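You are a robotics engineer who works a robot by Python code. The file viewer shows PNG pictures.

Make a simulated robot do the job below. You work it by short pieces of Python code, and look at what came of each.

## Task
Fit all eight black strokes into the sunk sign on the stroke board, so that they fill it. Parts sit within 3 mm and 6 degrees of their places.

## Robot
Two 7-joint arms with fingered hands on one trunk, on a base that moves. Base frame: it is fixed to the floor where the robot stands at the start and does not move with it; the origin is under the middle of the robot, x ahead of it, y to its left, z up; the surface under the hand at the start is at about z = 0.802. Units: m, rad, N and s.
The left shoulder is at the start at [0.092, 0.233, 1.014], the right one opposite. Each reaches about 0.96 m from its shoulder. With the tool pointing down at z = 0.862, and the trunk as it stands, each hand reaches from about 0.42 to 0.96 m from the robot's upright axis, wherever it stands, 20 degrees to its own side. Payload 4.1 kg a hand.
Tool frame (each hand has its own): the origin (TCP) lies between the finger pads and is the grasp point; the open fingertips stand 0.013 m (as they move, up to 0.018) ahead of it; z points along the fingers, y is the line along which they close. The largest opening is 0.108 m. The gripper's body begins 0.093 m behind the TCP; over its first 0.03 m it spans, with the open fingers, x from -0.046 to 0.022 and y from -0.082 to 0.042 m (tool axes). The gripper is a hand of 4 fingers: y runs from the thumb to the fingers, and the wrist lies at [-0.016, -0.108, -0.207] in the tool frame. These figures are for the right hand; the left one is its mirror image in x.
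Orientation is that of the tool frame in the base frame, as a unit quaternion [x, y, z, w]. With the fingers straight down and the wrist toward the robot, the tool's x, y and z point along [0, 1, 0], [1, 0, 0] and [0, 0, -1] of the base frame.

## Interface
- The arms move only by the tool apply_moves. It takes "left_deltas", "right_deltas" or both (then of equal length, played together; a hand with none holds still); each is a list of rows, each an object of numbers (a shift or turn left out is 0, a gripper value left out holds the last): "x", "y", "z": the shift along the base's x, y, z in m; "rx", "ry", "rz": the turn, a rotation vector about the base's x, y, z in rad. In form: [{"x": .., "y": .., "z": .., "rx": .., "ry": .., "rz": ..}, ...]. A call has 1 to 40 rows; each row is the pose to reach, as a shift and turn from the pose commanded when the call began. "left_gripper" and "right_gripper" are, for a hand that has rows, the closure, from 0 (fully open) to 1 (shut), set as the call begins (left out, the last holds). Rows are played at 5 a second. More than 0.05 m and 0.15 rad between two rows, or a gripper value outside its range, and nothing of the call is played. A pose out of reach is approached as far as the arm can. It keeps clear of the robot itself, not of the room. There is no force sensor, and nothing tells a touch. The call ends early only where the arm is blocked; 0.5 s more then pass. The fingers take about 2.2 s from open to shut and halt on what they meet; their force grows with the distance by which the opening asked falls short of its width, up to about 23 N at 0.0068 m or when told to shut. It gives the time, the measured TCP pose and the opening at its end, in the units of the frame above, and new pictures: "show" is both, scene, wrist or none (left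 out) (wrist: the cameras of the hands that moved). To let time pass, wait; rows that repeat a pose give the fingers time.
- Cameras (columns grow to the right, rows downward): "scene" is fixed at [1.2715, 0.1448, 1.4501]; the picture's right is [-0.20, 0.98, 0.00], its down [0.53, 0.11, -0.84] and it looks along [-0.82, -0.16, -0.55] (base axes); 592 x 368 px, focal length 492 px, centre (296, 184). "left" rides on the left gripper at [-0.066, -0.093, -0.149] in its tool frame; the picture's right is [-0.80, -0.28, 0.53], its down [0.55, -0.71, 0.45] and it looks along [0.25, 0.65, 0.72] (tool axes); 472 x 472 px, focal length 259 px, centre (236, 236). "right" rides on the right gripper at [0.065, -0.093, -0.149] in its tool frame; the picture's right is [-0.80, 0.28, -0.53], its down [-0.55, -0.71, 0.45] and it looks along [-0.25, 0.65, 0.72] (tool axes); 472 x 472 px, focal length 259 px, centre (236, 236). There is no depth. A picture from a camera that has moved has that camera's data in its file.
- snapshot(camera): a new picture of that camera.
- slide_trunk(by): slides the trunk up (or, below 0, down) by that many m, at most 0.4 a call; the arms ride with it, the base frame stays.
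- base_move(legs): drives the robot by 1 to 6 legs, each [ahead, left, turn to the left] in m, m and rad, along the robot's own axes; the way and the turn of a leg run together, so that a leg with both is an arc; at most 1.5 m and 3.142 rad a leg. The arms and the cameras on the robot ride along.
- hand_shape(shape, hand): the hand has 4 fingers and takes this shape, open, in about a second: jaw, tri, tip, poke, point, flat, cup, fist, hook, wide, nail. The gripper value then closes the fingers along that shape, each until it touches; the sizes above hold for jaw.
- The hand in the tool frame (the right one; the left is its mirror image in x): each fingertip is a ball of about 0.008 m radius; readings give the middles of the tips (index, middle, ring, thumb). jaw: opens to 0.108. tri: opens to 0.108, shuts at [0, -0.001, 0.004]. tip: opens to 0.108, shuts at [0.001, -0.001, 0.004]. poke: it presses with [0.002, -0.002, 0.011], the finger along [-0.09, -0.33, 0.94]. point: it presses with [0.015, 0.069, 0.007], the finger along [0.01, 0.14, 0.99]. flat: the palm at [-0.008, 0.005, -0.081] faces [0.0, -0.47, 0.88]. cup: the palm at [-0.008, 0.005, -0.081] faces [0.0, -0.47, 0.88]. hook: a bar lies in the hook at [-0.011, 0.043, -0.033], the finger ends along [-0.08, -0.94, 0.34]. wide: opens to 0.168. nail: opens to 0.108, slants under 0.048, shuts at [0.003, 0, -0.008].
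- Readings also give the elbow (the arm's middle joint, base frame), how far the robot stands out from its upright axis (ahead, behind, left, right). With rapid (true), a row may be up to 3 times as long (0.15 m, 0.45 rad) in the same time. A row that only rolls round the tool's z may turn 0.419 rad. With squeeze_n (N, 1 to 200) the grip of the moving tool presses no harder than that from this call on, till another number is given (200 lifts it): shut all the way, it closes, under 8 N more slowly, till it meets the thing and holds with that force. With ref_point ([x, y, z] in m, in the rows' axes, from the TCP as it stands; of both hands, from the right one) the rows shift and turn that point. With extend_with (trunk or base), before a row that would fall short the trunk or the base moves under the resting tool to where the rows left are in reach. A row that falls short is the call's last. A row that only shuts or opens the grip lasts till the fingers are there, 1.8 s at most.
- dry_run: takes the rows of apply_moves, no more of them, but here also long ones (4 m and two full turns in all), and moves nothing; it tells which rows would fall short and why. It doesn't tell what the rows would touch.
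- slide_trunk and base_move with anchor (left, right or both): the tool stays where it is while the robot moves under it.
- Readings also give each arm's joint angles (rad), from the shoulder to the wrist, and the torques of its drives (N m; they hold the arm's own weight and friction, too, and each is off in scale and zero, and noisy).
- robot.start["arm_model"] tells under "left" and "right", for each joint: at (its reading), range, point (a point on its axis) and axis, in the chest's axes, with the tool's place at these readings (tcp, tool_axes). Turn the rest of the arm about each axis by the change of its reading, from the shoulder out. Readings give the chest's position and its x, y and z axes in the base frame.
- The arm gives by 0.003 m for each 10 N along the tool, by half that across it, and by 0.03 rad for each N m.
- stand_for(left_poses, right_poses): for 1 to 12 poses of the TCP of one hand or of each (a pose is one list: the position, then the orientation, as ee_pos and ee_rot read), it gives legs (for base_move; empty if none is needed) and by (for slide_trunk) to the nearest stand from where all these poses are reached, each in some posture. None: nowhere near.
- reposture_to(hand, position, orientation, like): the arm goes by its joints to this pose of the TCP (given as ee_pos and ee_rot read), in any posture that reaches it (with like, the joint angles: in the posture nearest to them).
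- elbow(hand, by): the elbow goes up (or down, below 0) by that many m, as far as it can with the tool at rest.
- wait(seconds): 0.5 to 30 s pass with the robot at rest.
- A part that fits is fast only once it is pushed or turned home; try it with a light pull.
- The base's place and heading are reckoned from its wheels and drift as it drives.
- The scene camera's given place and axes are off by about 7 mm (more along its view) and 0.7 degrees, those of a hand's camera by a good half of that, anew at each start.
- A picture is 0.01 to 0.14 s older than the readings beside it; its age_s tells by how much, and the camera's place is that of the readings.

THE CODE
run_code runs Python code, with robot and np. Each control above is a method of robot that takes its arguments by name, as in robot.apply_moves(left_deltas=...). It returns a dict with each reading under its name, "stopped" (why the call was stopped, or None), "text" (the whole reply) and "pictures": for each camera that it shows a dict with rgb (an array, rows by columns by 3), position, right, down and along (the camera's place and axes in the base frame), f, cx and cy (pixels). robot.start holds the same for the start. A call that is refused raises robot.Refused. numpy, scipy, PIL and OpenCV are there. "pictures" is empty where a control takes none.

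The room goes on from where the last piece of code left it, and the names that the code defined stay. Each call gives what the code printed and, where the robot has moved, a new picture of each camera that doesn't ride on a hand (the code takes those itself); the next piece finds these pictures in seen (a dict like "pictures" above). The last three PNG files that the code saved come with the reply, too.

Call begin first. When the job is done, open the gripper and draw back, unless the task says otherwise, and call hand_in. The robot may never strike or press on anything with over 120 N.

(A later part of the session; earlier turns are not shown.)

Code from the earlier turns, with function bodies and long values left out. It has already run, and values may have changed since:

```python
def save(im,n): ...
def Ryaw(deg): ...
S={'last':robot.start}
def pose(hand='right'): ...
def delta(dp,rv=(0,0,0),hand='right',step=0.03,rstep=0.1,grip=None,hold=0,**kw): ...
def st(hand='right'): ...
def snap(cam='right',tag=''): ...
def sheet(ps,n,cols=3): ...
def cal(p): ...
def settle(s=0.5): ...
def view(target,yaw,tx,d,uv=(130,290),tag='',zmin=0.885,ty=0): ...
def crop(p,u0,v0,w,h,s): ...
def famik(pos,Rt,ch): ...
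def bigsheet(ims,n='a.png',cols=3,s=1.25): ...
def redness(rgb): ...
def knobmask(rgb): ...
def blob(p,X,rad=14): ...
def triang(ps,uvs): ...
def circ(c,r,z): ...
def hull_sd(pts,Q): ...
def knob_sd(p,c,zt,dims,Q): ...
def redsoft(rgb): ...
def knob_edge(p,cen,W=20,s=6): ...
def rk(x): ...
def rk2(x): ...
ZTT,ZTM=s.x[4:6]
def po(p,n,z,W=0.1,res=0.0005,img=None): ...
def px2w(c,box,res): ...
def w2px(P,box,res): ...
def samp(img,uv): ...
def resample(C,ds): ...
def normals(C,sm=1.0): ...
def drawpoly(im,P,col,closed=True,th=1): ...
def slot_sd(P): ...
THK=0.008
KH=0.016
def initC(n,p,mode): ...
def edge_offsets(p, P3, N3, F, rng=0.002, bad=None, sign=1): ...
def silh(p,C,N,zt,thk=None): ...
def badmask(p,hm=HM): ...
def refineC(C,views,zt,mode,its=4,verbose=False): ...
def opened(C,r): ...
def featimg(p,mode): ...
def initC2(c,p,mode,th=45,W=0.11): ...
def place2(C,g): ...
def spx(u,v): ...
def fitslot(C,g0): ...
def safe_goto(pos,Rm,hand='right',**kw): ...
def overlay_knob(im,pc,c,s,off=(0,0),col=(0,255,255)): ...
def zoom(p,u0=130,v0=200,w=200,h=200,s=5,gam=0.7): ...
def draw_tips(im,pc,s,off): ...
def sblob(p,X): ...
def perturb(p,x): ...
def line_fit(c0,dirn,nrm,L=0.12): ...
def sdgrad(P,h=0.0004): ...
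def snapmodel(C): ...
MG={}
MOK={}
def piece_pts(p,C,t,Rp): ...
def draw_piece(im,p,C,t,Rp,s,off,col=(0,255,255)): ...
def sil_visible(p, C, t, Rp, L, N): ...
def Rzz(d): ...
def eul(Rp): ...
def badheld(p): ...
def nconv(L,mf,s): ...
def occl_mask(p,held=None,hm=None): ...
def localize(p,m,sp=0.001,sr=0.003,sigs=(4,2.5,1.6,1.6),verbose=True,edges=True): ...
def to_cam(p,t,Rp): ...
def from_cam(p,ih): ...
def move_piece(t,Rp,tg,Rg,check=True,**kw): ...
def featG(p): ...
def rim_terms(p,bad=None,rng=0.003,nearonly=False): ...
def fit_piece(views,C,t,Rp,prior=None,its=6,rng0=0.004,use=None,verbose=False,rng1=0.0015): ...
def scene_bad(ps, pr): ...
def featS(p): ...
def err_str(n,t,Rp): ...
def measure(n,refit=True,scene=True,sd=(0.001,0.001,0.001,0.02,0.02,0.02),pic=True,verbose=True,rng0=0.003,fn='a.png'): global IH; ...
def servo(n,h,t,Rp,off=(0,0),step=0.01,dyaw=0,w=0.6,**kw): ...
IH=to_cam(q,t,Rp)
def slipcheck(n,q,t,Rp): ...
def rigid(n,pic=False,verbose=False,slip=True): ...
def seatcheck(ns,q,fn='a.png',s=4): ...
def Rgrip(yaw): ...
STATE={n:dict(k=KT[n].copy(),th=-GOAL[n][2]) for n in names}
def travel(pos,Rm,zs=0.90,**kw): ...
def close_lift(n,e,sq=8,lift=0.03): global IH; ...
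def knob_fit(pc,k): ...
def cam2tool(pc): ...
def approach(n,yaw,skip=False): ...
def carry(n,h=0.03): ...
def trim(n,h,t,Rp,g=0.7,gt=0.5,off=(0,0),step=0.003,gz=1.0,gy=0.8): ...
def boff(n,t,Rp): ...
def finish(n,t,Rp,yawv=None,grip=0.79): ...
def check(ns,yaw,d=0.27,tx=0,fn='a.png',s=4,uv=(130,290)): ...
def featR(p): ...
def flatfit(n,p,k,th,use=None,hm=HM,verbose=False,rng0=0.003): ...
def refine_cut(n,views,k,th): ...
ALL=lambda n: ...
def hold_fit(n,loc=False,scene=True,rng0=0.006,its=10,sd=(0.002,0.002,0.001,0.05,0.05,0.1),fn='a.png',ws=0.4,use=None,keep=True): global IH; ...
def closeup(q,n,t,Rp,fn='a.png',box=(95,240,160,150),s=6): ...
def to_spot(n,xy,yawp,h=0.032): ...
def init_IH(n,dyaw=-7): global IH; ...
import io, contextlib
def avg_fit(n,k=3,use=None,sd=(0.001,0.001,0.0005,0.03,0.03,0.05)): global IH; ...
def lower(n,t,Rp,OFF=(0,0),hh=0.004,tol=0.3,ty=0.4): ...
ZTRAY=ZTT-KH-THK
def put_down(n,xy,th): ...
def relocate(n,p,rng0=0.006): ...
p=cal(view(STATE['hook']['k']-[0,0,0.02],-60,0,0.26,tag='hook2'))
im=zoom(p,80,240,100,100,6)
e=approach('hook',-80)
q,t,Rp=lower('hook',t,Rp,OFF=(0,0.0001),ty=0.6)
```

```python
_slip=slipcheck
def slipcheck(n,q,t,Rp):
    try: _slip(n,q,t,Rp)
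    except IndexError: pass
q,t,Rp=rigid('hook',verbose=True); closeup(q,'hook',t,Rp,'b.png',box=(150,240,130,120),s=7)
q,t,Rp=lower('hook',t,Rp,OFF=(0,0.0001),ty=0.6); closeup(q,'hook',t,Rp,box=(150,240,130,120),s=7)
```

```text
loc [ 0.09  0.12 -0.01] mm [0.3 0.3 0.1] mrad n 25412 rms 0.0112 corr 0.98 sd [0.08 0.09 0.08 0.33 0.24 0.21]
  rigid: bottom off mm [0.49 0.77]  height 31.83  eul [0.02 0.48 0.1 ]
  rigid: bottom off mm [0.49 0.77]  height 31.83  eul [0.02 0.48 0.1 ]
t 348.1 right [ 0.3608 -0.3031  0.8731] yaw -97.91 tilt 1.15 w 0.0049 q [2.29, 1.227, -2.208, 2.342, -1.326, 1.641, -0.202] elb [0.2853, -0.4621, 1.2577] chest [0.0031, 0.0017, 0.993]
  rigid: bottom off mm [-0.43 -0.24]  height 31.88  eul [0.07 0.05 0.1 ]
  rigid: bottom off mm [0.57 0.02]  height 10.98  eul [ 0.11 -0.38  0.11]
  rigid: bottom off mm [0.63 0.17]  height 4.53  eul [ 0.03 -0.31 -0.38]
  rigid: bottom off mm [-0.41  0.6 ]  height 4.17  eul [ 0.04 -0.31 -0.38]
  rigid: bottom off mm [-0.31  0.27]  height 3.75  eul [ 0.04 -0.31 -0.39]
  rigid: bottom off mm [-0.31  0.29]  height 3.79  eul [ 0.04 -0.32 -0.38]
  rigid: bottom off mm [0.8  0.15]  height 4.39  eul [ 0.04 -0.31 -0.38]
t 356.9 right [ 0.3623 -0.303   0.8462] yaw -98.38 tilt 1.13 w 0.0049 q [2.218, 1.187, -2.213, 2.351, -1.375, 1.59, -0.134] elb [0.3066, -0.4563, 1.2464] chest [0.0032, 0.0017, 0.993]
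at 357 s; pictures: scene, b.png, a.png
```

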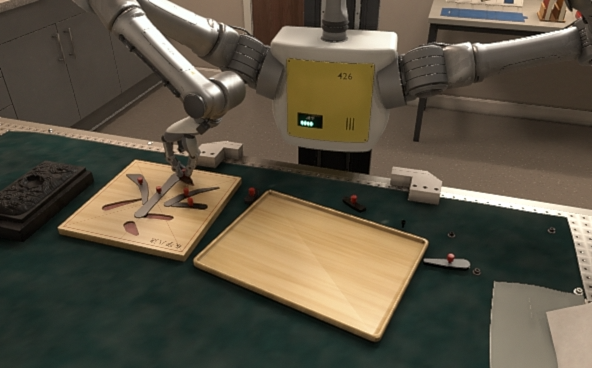

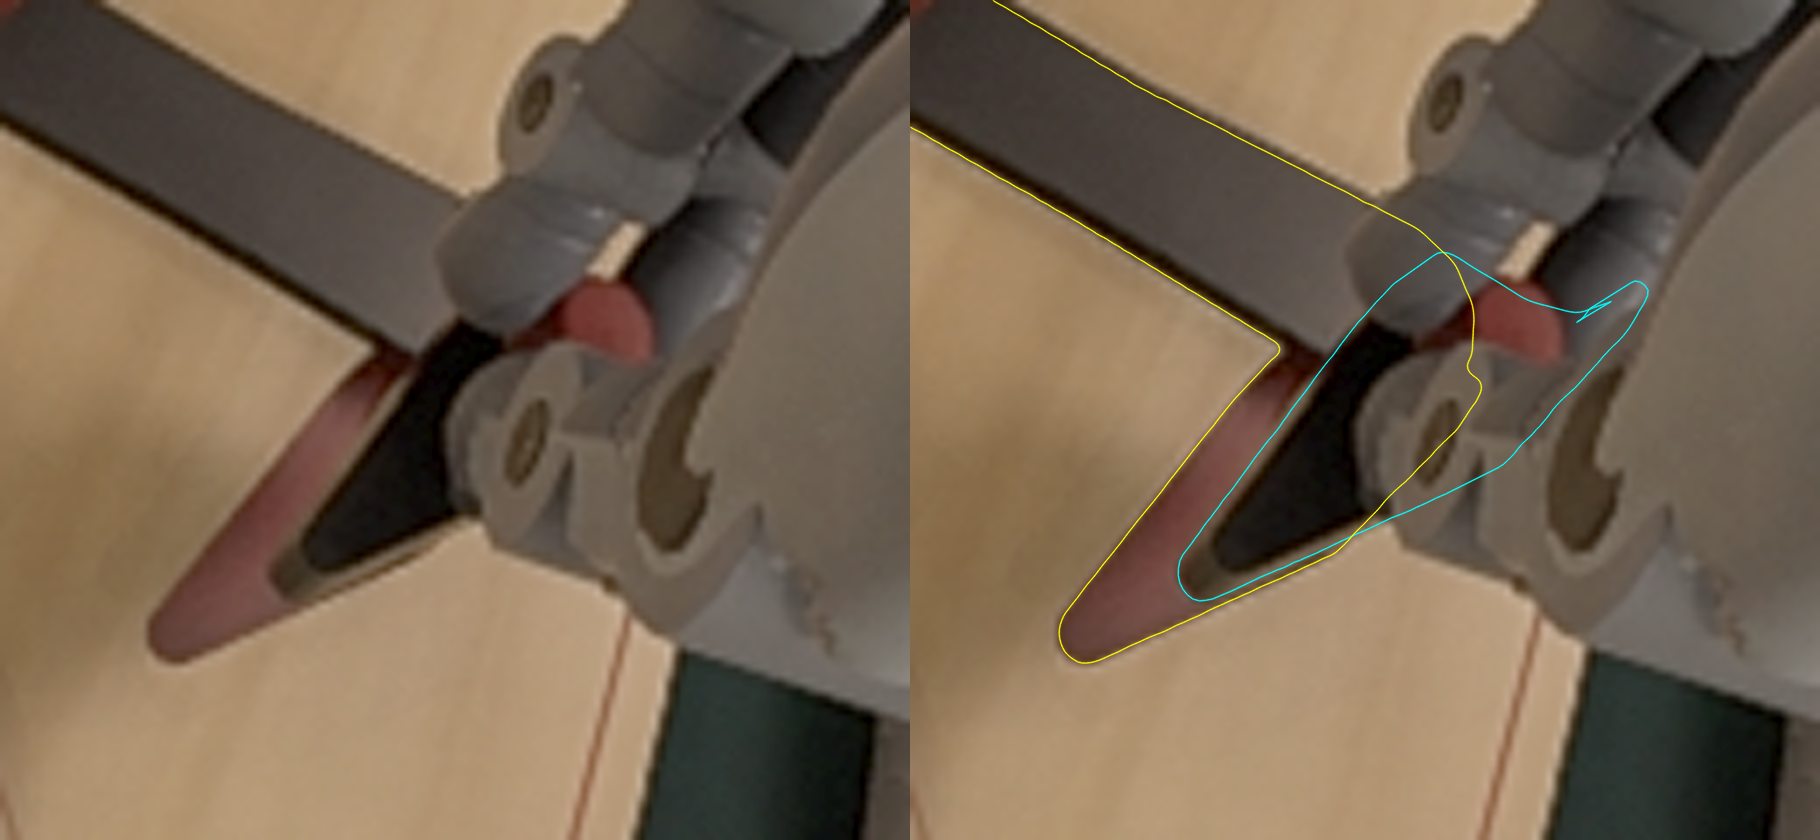

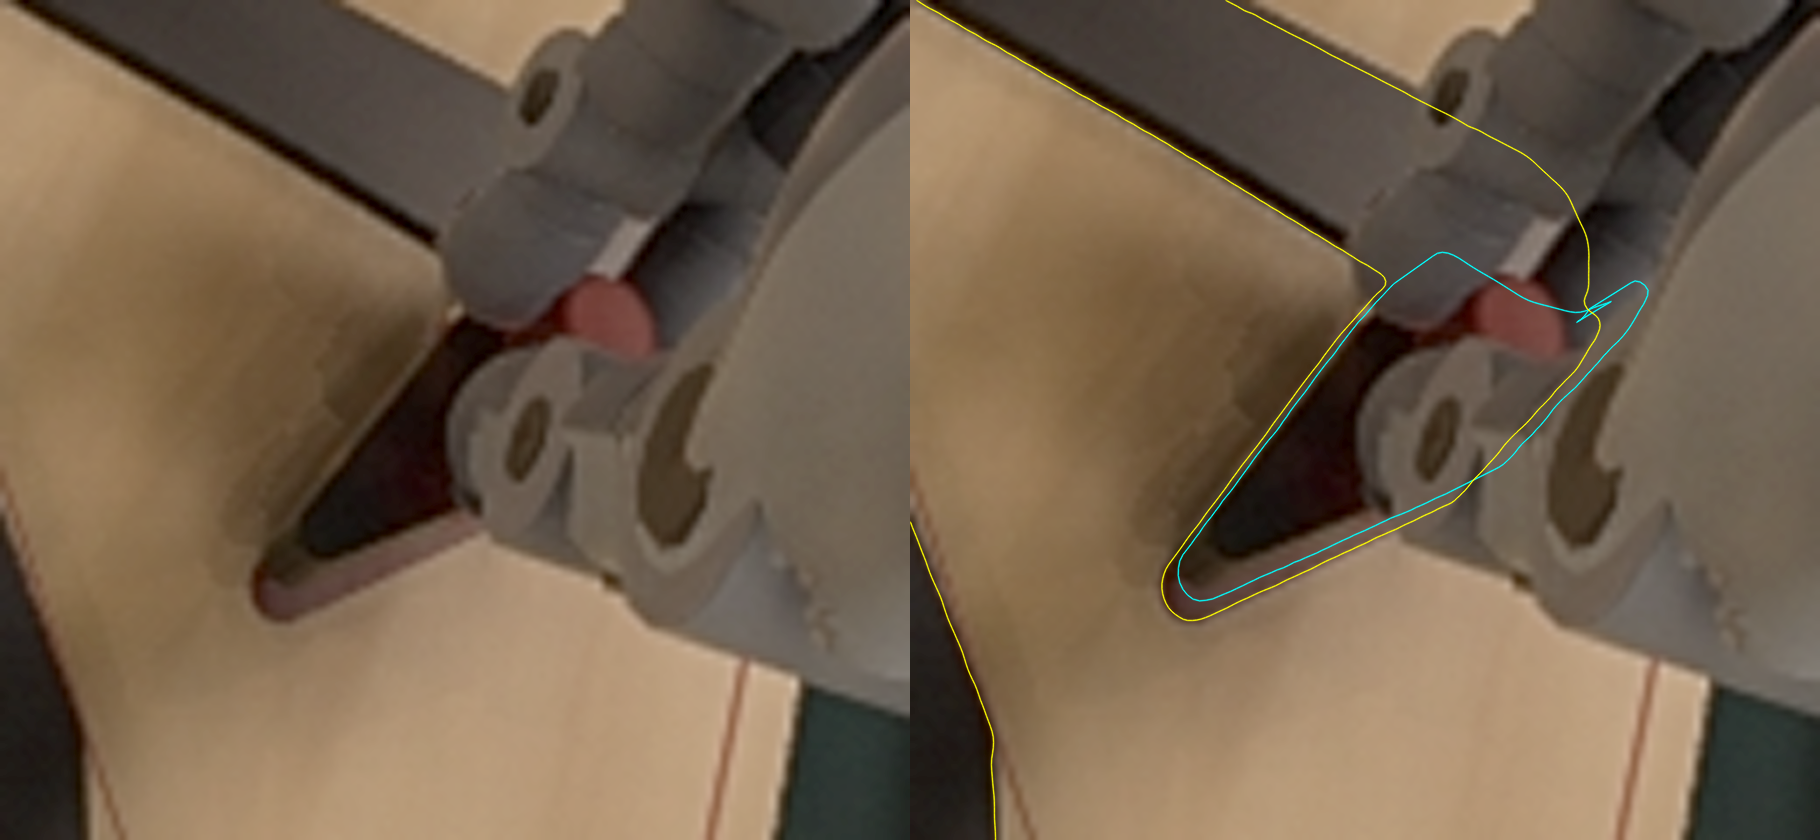

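```python
delta([0,0,0.008],step=0.004); delta([0.010,0.018,0.002],step=0.008); settle()
for k in range(5):
    b=io.StringIO()
    with contextlib.redirect_stdout(b): q,t,Rp=hold_fit('hook',loc=True,scene=False,rng0=0.003,its=7,sd=(0.001,0.001,0.0002,0.02,0.02,0.1),keep=False)
    print(S['last']['time_s'],b.getvalue().splitlines()[-1]); settle(1.0)
```

```text
359.8   change mm [ 0.04 -0.28 -0.  ] deg [-0.56  0.26 -2.33]  knob in tool [-1.8  0.3  2.6] up [ 0.0067  0.0101 -0.9999] yaw rel 95.68
360.8   change mm [-0.15 -0.4   0.  ] deg [-0.47  0.21 -1.47]  knob in tool [-2.   0.4  2.6] up [ 0.0059  0.0119 -0.9999] yaw rel 96.54
361.8   change mm [ 0.08 -0.29 -0.  ] deg [-0.59  0.28 -2.61]  knob in tool [-1.8  0.3  2.6] up [ 0.0069  0.0096 -0.9999] yaw rel 95.40
362.8   change mm [-0.07 -0.15 -0.  ] deg [-0.52  0.29 -2.37]  knob in tool [-1.9  0.2  2.6] up [ 0.0072  0.0107 -0.9999] yaw rel 95.64
363.8   change mm [ 0.12 -0.3  -0.  ] deg [-0.6   0.28 -2.57]  knob in tool [-1.7  0.3  2.6] up [ 0.007   0.0094 -0.9999] yaw rel 95.44
at 365 s; pictures: scene, a.png
```

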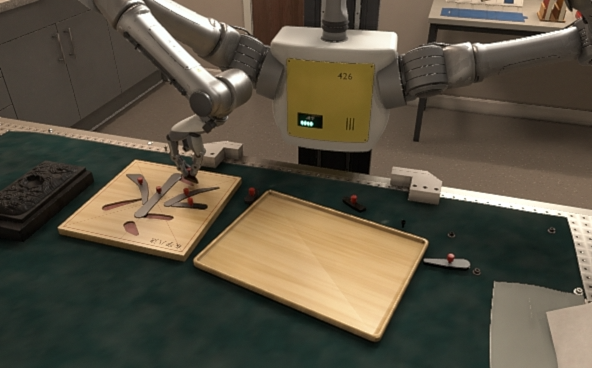

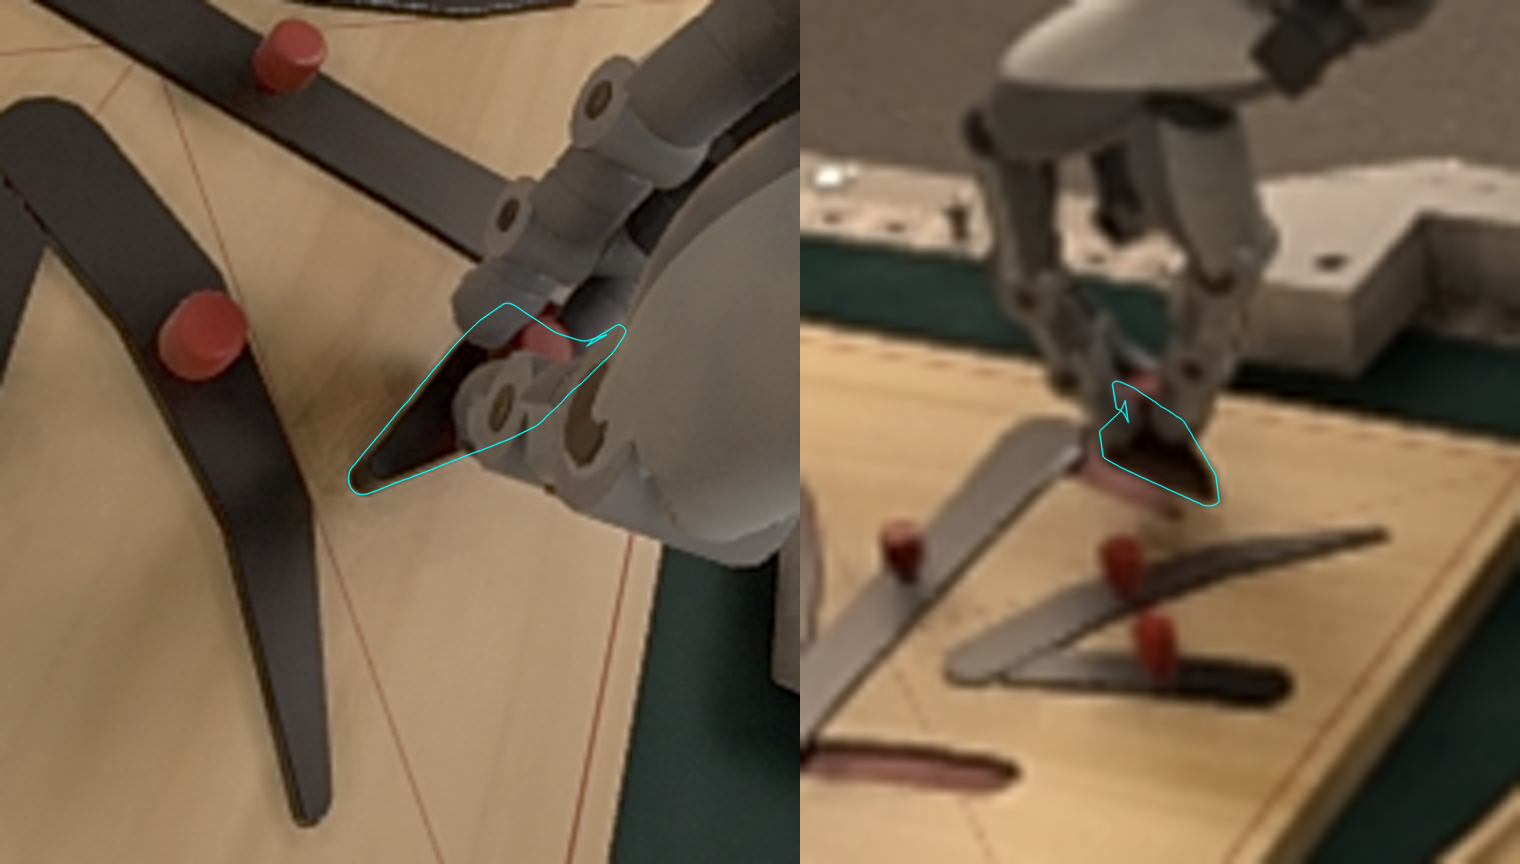

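```python
q,t,Rp=hold_fit('hook',loc=True,scene=False,rng0=0.003,its=7,sd=(0.001,0.001,0.0002,0.02,0.02,0.1),fn=None)
def lower2(n,t,Rp,OFF=(0,0),hh=0.0048,tol=0.35,ty=0.6):
    trim(n,0.010,t,Rp,g=1,gt=0.5,gy=1,step=0.008,off=OFF); q,t,Rp=rigid(n)
    trim(n,hh,t,Rp,g=0.6,gt=0,gy=0.6 if abs(eul(Rp)[2])>ty*0.7 else 0,off=OFF); q,t,Rp=rigid(n)
    for k in range(4):
        o,h=boff(n,t,Rp)
        if np.linalg.norm(o-np.array(OFF)*1000)<tol and abs(eul(Rp)[2])<ty: break
        trim(n,hh,t,Rp,g=0.5,gt=0,gz=0.3,gy=0.6 if abs(eul(Rp)[2])>ty*0.7 else 0,off=OFF); q,t,Rp=rigid(n)
    st(); return q,t,Rp
q,t,Rp=lower2('hook',t,Rp,OFF=(0,0.0001)); closeup(q,'hook',t,Rp,box=(150,240,130,120),s=7)
```

```text
fit n [79] mad 0.25 mm grow [-0.17] sd mm [0.25 0.27 0.2 ] deg [1.11 1.12 0.51]
  wrist: bottom off mm [10.18 17.73]  height 14.32  eul [-0.47 -0.04 -3.  ]
  change mm [-0.09 -0.13 -0.  ] deg [-0.5   0.28 -2.61]  knob in tool [-2.   0.2  2.6] up [ 0.0071  0.0111 -0.9999] yaw rel 95.40
  rigid: bottom off mm [ 0.21 -0.83]  height 9.32  eul [-0.56  0.11 -0.02]
  rigid: bottom off mm [0.   0.53]  height 4.94  eul [-0.57  0.11 -0.01]
  rigid: bottom off mm [0.01 0.53]  height 4.95  eul [-0.56  0.11 -0.01]
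  rigid: bottom off mm [0.02 0.54]  height 4.95  eul [-0.56  0.1  -0.01]
  rigid: bottom off mm [0.16 0.22]  height 5.56  eul [-0.56  0.1  -0.02]
t 371.9 right [ 0.3615 -0.3035  0.8471] yaw -95.39 tilt 1.17 w 0.0046 q [2.224, 1.187, -2.21, 2.367, -1.396, 1.588, -0.162] elb [0.3058, -0.4553, 1.2469] chest [0.0015, 0.0017, 0.994]
at 372 s; pictures: scene, a.png
```

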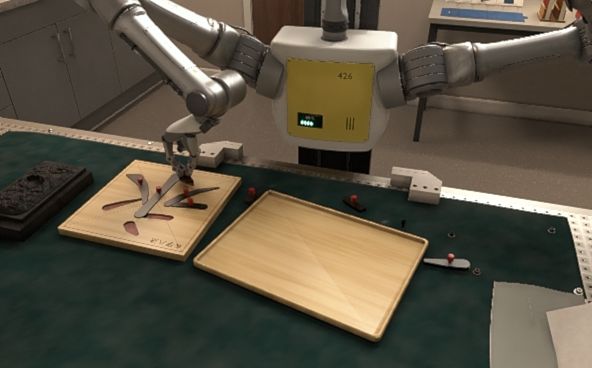

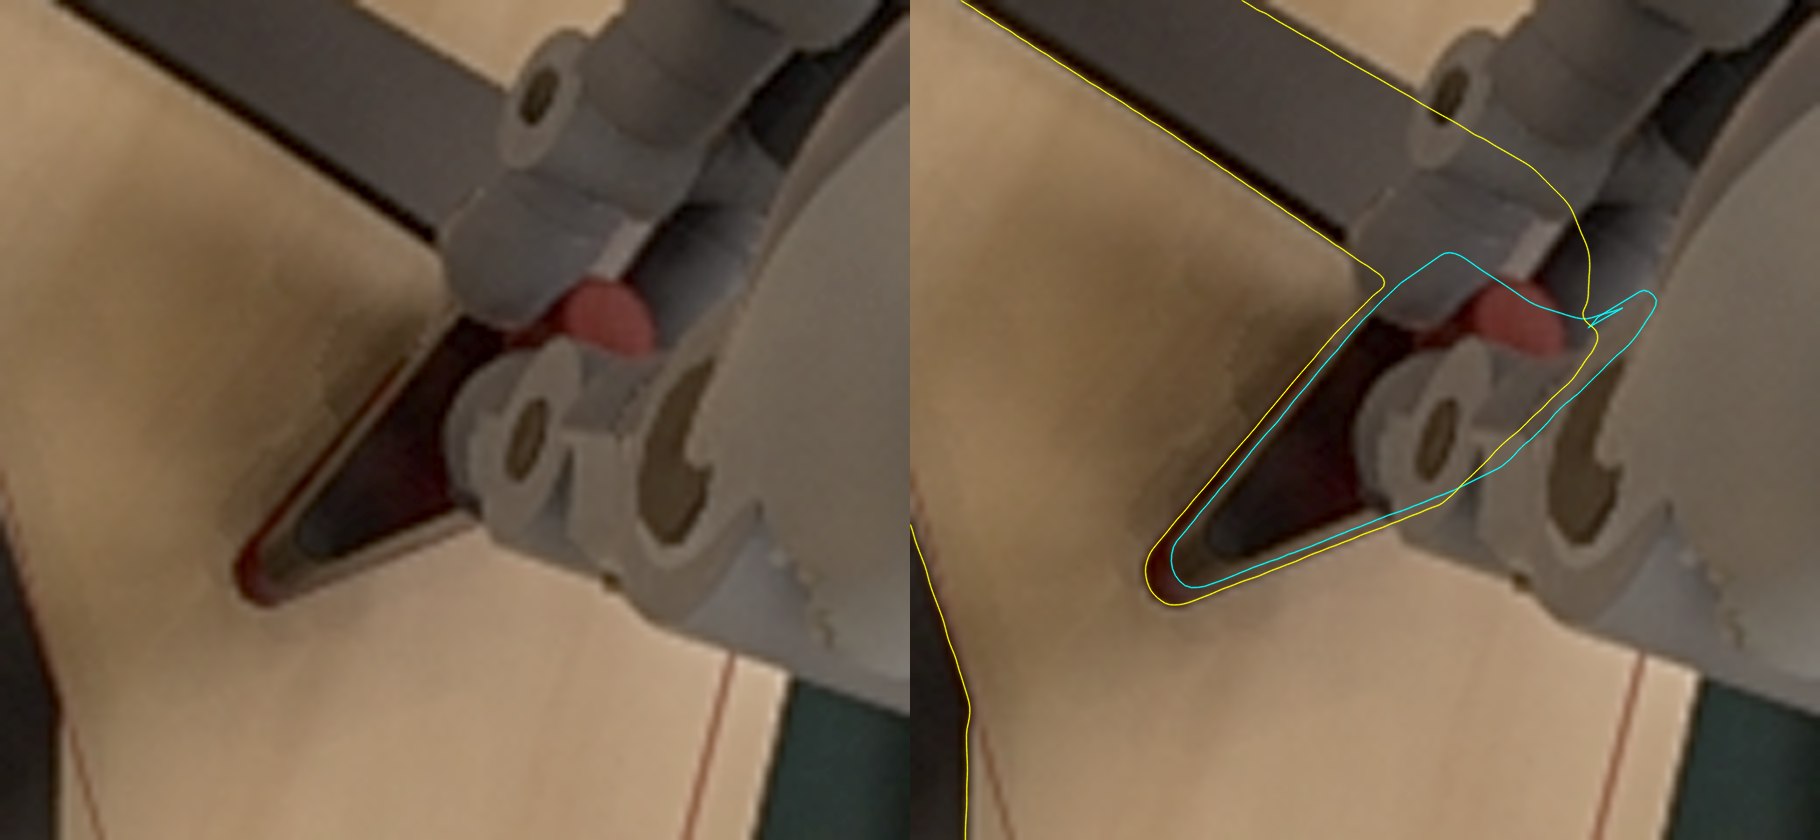

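```python
delta([0,0,-0.0075],step=0.0012); settle(); q,t,Rp=rigid('hook',pic=True); closeup(q,'hook',t,Rp,'b.png',box=(150,240,130,120),s=7)
```

```text
rigid: bottom off mm [0.25 0.47]  height -1.82  eul [-0.57  0.12 -0.02]
at 375 s; pictures: scene, a.png, b.png
```

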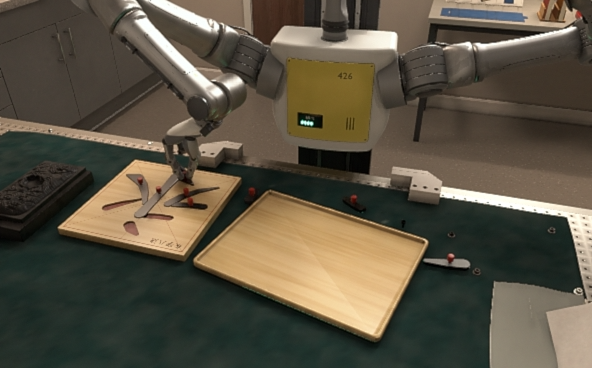

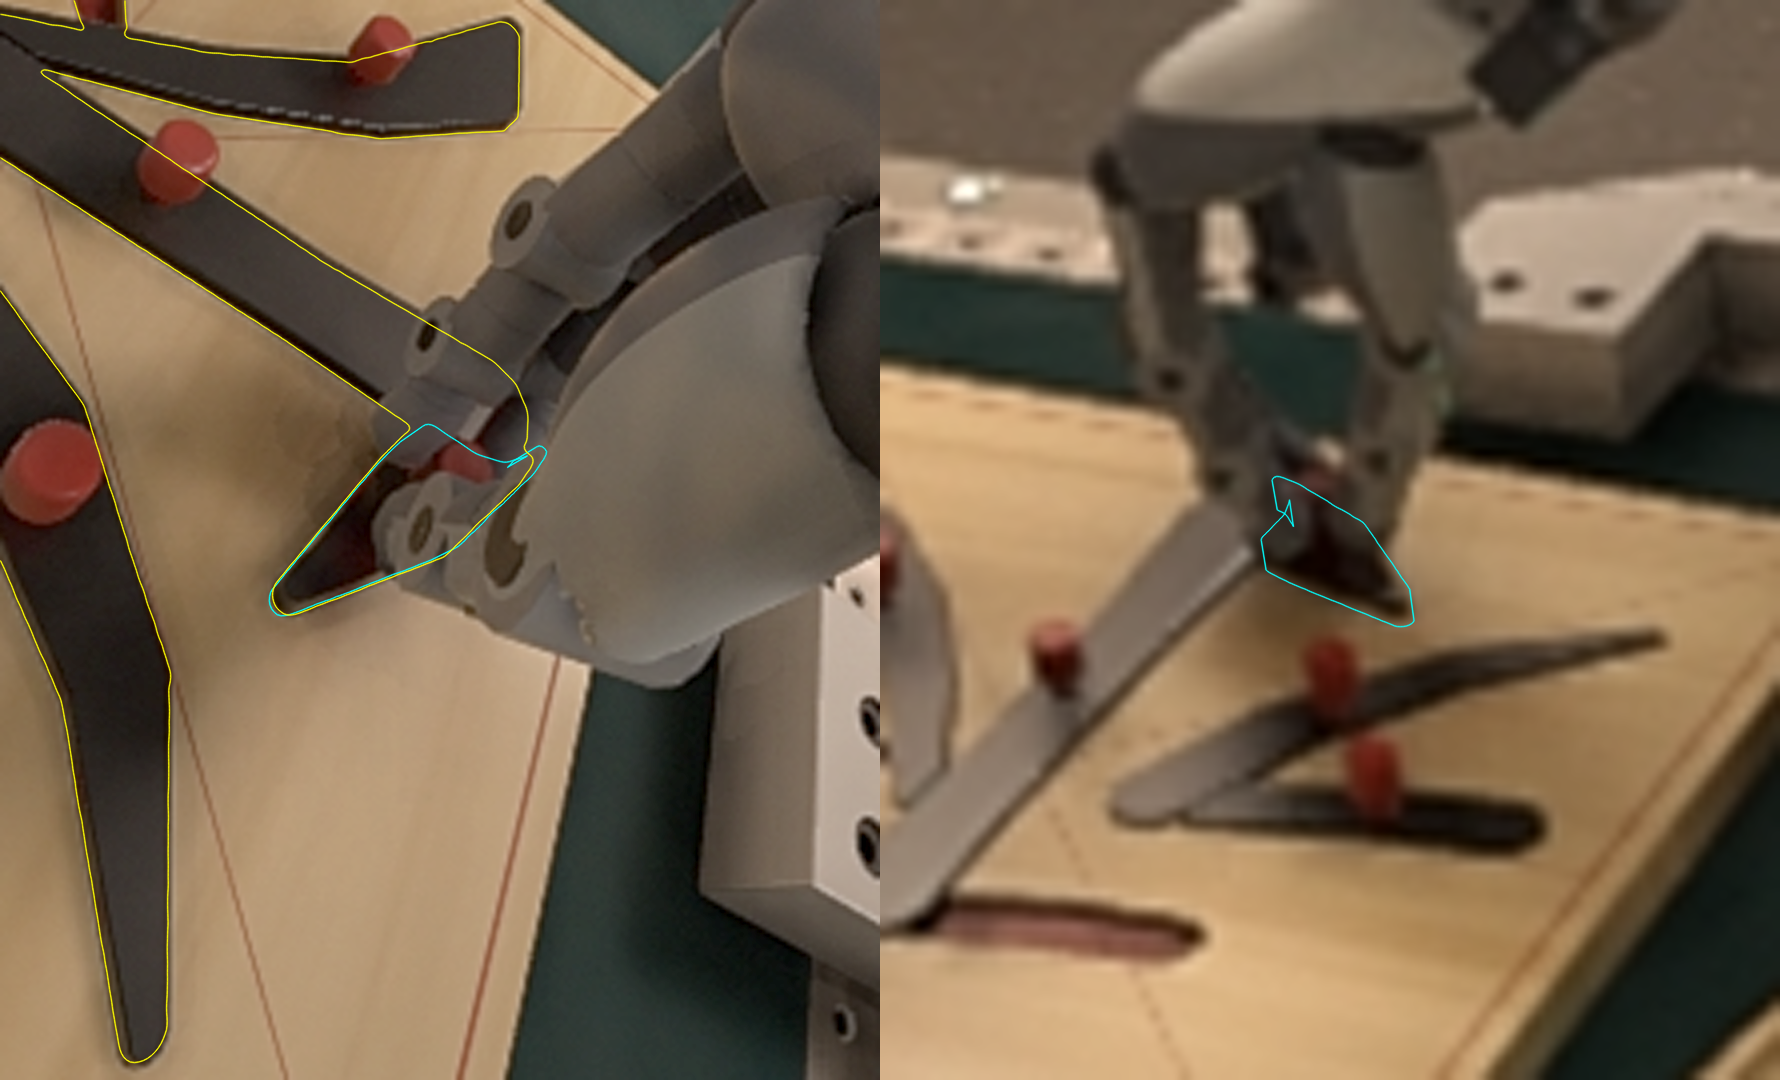

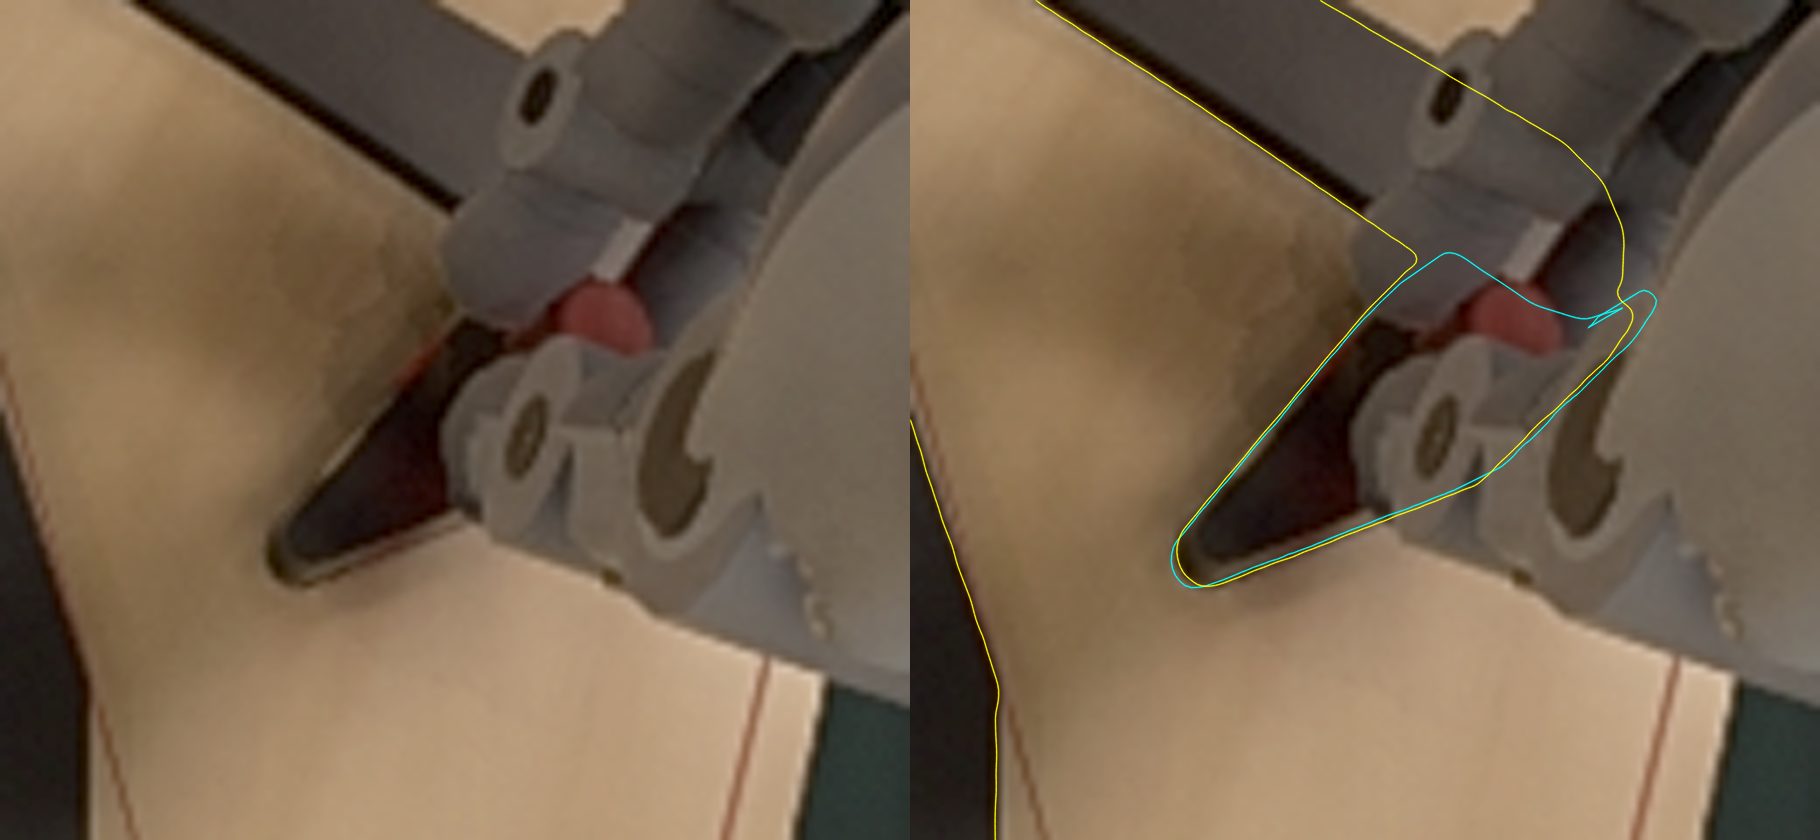

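```python
trim('hook',-0.0038,t,Rp,g=0.4,gt=0,gy=0,step=0.001); q,t,Rp=rigid('hook'); closeup(q,'hook',t,Rp,'b.png',box=(150,240,130,120),s=7); st()
```

```text
rigid: bottom off mm [ 0.03 -0.32]  height -4.08  eul [-0.56  0.12 -0.02]
t 376.1 right [ 0.3629 -0.303   0.8364] yaw -95.39 tilt 1.17 w 0.004 q [2.197, 1.175, -2.211, 2.37, -1.415, 1.573, -0.143] elb [0.3146, -0.4539, 1.2461] chest [0.0014, 0.0018, 0.994]
at 376 s; pictures: scene, b.png
```

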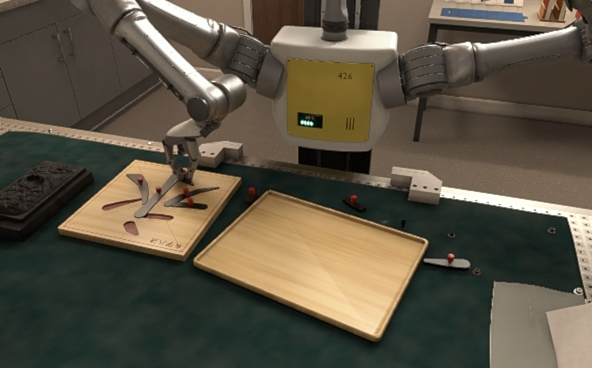

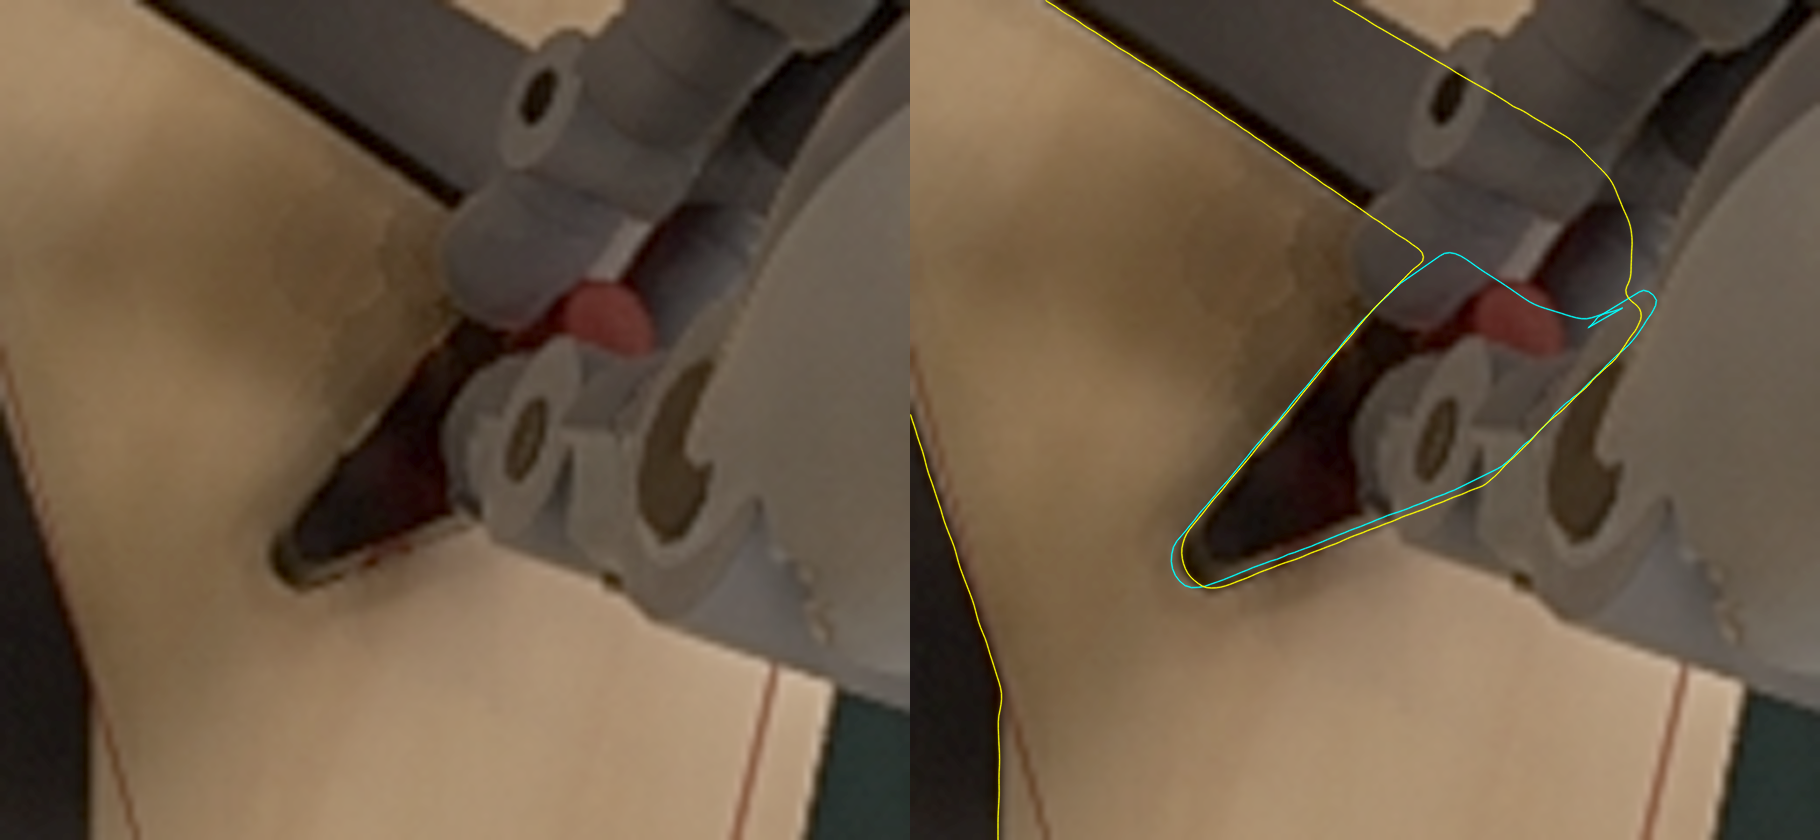

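```python
finish('hook',t,Rp)
q=check(['hook'],-115,d=0.25,s=7)
```

```text
rigid: bottom off mm [-0.07 -0.1 ]  height -4.53  eul [-0.58  0.12 -0.03]
t 383.8 right [ 0.3072 -0.2826  0.9046] yaw -114.71 tilt 0.23 w 0.0174 q [2.374, 1.244, -2.199, 2.4, -1.072, 1.658, 0.072] elb [0.2703, -0.4614, 1.2713] chest [0.0018, 0.0024, 0.9933]
  loc [ 0.73  0.15 -0.53] mm [-0.6 -1.1  0.4] mrad n 21702 rms 0.0089 corr 0.99 sd [0.12 0.19 0.14 0.69 0.39 0.25]
at 384 s; pictures: scene, a.png
```

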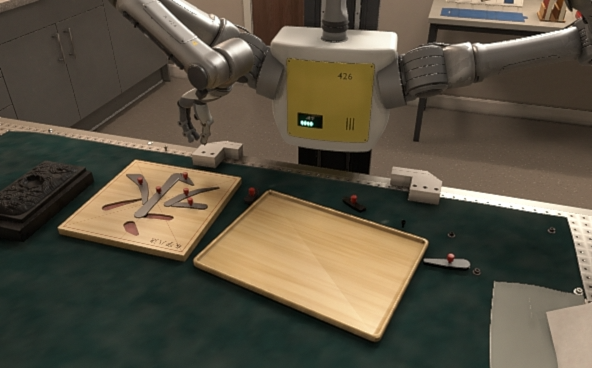

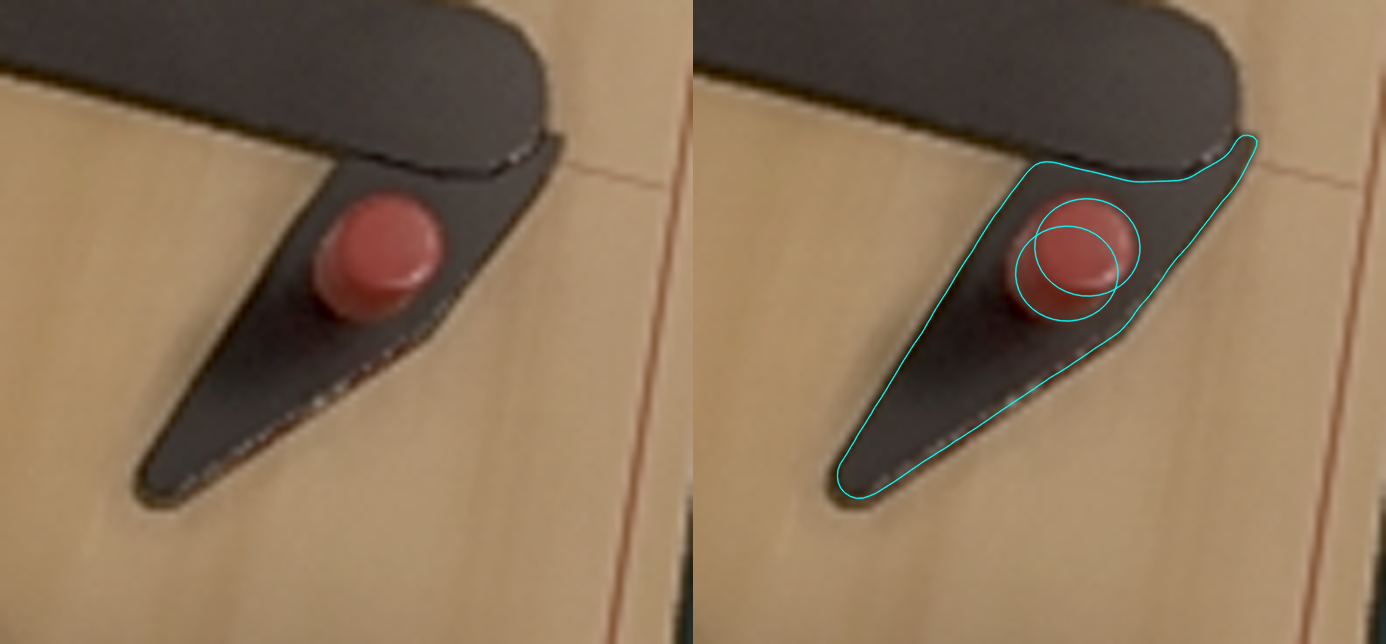

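```python
safe_goto([0.45,-0.12,0.93],Ryaw(-80),step=0.025,rstep=0.09)
e=approach('le',-5)
assert np.linalg.norm(e)<0.003
close_lift('le',e); init_IH('le')
put_down('le',np.array([0.52,-0.03]),35)
vs=[cal(view(STATE['le']['k']-[0,0,0.02],y,tx,0.25,tag='le2')) for y,tx in [(-100,0),(-55,12),(-5,0)]]
for p in vs: t,Rp=relocate('le',p)
C,tl=refine_cut('le',vs,STATE['le']['k'],STATE['le']['th']); sheet(tl,'a.png')
```

```text
knob shift [-0.34 -0.31  0.  ] res 0.17
t 394.3 right [0.3686 0.0988 0.8266] yaw -4.70 tilt 4.94 w 0.0296 q [2.33, 0.271, -1.677, 2.122, -1.726, 1.309, -0.682] elb [0.3645, -0.1118, 1.2631] chest [0.0021, 0.0022, 0.9924]
residual [-0.23 -0.76  0.12] res 0.23
t 399.6 right [0.3686 0.096  0.8563] yaw -4.70 tilt 4.88 w 0.0034 q [2.356, 0.332, -1.641, 2.119, -1.67, 1.319, -0.752] elb [0.3599, -0.1279, 1.2788] chest [0.002, 0.0021, 0.9924]
[[0.0092, 0.0073, 0.0044], [-0.0094, 0.0084, 0.0046], [-0.0268, -0.0051, -0.0692], [0.0, -0.0131, 0.003]]
  fit n [57] mad 0.05 mm grow [-0.02] sd mm [0.23 0.23 0.28] deg [1.04 1.12 0.76]
  wrist: bottom off mm [ 13.8  277.74]  height 2.67  eul [ 0.02 -0.38 41.24]
  change mm [ 1.85  1.94 -0.2 ] deg [ 0.44 -0.05  6.16]  knob in tool [ 1.  -1.4  2.8] up [-0.0191  0.068  -0.9975] yaw rel 143.68
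t 411.2 right [ 0.5229 -0.029   0.8333] yaw -102.40 tilt 3.66 w 0.0039 q [2.103, 0.386, -2.051, 1.428, -0.99, 1.702, -0.262] elb [0.4252, -0.1807, 1.1992] chest [0.0032, 0.0024, 0.9925]
{'k': array([ 0.5239, -0.0279,  0.8337]), 'th': np.float64(41.19470292858488)}
t 417.0 right [ 0.4658 -0.0226  0.8999] yaw -100.33 tilt 0.32 w 0.0174 q [2.231, 0.494, -1.955, 1.627, -0.929, 1.703, -0.18] elb [0.3958, -0.2043, 1.2535] chest [0.003, 0.003, 0.9932]
t 420.0 right [ 0.489  -0.079   0.8954] yaw -54.88 tilt 12.45 w 0.0174 q [2.169, 0.84, -1.848, 1.915, -1.325, 1.443, -0.843] elb [0.3785, -0.3394, 1.2566] chest [0.0021, 0.0016, 0.9929]
t 423.1 right [ 0.5242 -0.0858  0.897 ] yaw -4.94 tilt 0.26 w 0.0174 q [2.154, 0.979, -1.806, 2.077, -1.733, 1.169, -1.475] elb [0.3583, -0.3894, 1.2512] chest [0.002, 0.0015, 0.9929]
  fit n [94] mad 0.05 mm grow [0.1] sd mm [0.15 0.13 0.1 ] deg [0.01 0.01 0.22]
  model origin [ 0.5237 -0.0295  0.8177] knob-origin (piece frame) [-1.6   0.01] th 39.30561922729894
  fit n [165] mad 0.06 mm grow [0.01] sd mm [0.11 0.1  0.1 ] deg [0.01 0.01 0.18]
  model origin [ 0.524  -0.0294  0.8177] knob-origin (piece frame) [-1.44  0.25] th 39.118515817811264
  fit n [165] mad 0.09 mm grow [0.08] sd mm [0.1  0.11 0.1 ] deg [0.01 0.01 0.19]
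  model origin [ 0.524  -0.0285  0.8177] knob-origin (piece frame) [-0.96  0.4 ] th 39.45815664921165
  fit n [94] mad 0.05 mm grow [0.1] sd mm [0.15 0.13 0.1 ] deg [0.01 0.01 0.22]
  fit n [165] mad 0.06 mm grow [0.01] sd mm [0.11 0.1  0.1 ] deg [0.01 0.01 0.18]
  fit n [165] mad 0.09 mm grow [0.08] sd mm [0.1  0.11 0.1 ] deg [0.01 0.01 0.19]
    [ 0.5237 -0.0295  0.8177] [ 0.     -0.     39.3037]
    [ 0.524  -0.0294  0.8177] [-0.     -0.     39.1181]
    [ 0.524  -0.0285  0.8177] [ 0.     0.    39.459]
  cut change mm [0.2 0.3 0.5 0.6 0.7 0.8 0.8 0.9 0.9 0.9 0.9 0.8 0.8 0.7 0.6 0.6 0.6 0.6 0.5 0.5 0.4 0.3 0. ]
at 423 s; pictures: scene, b.png, a.png
```

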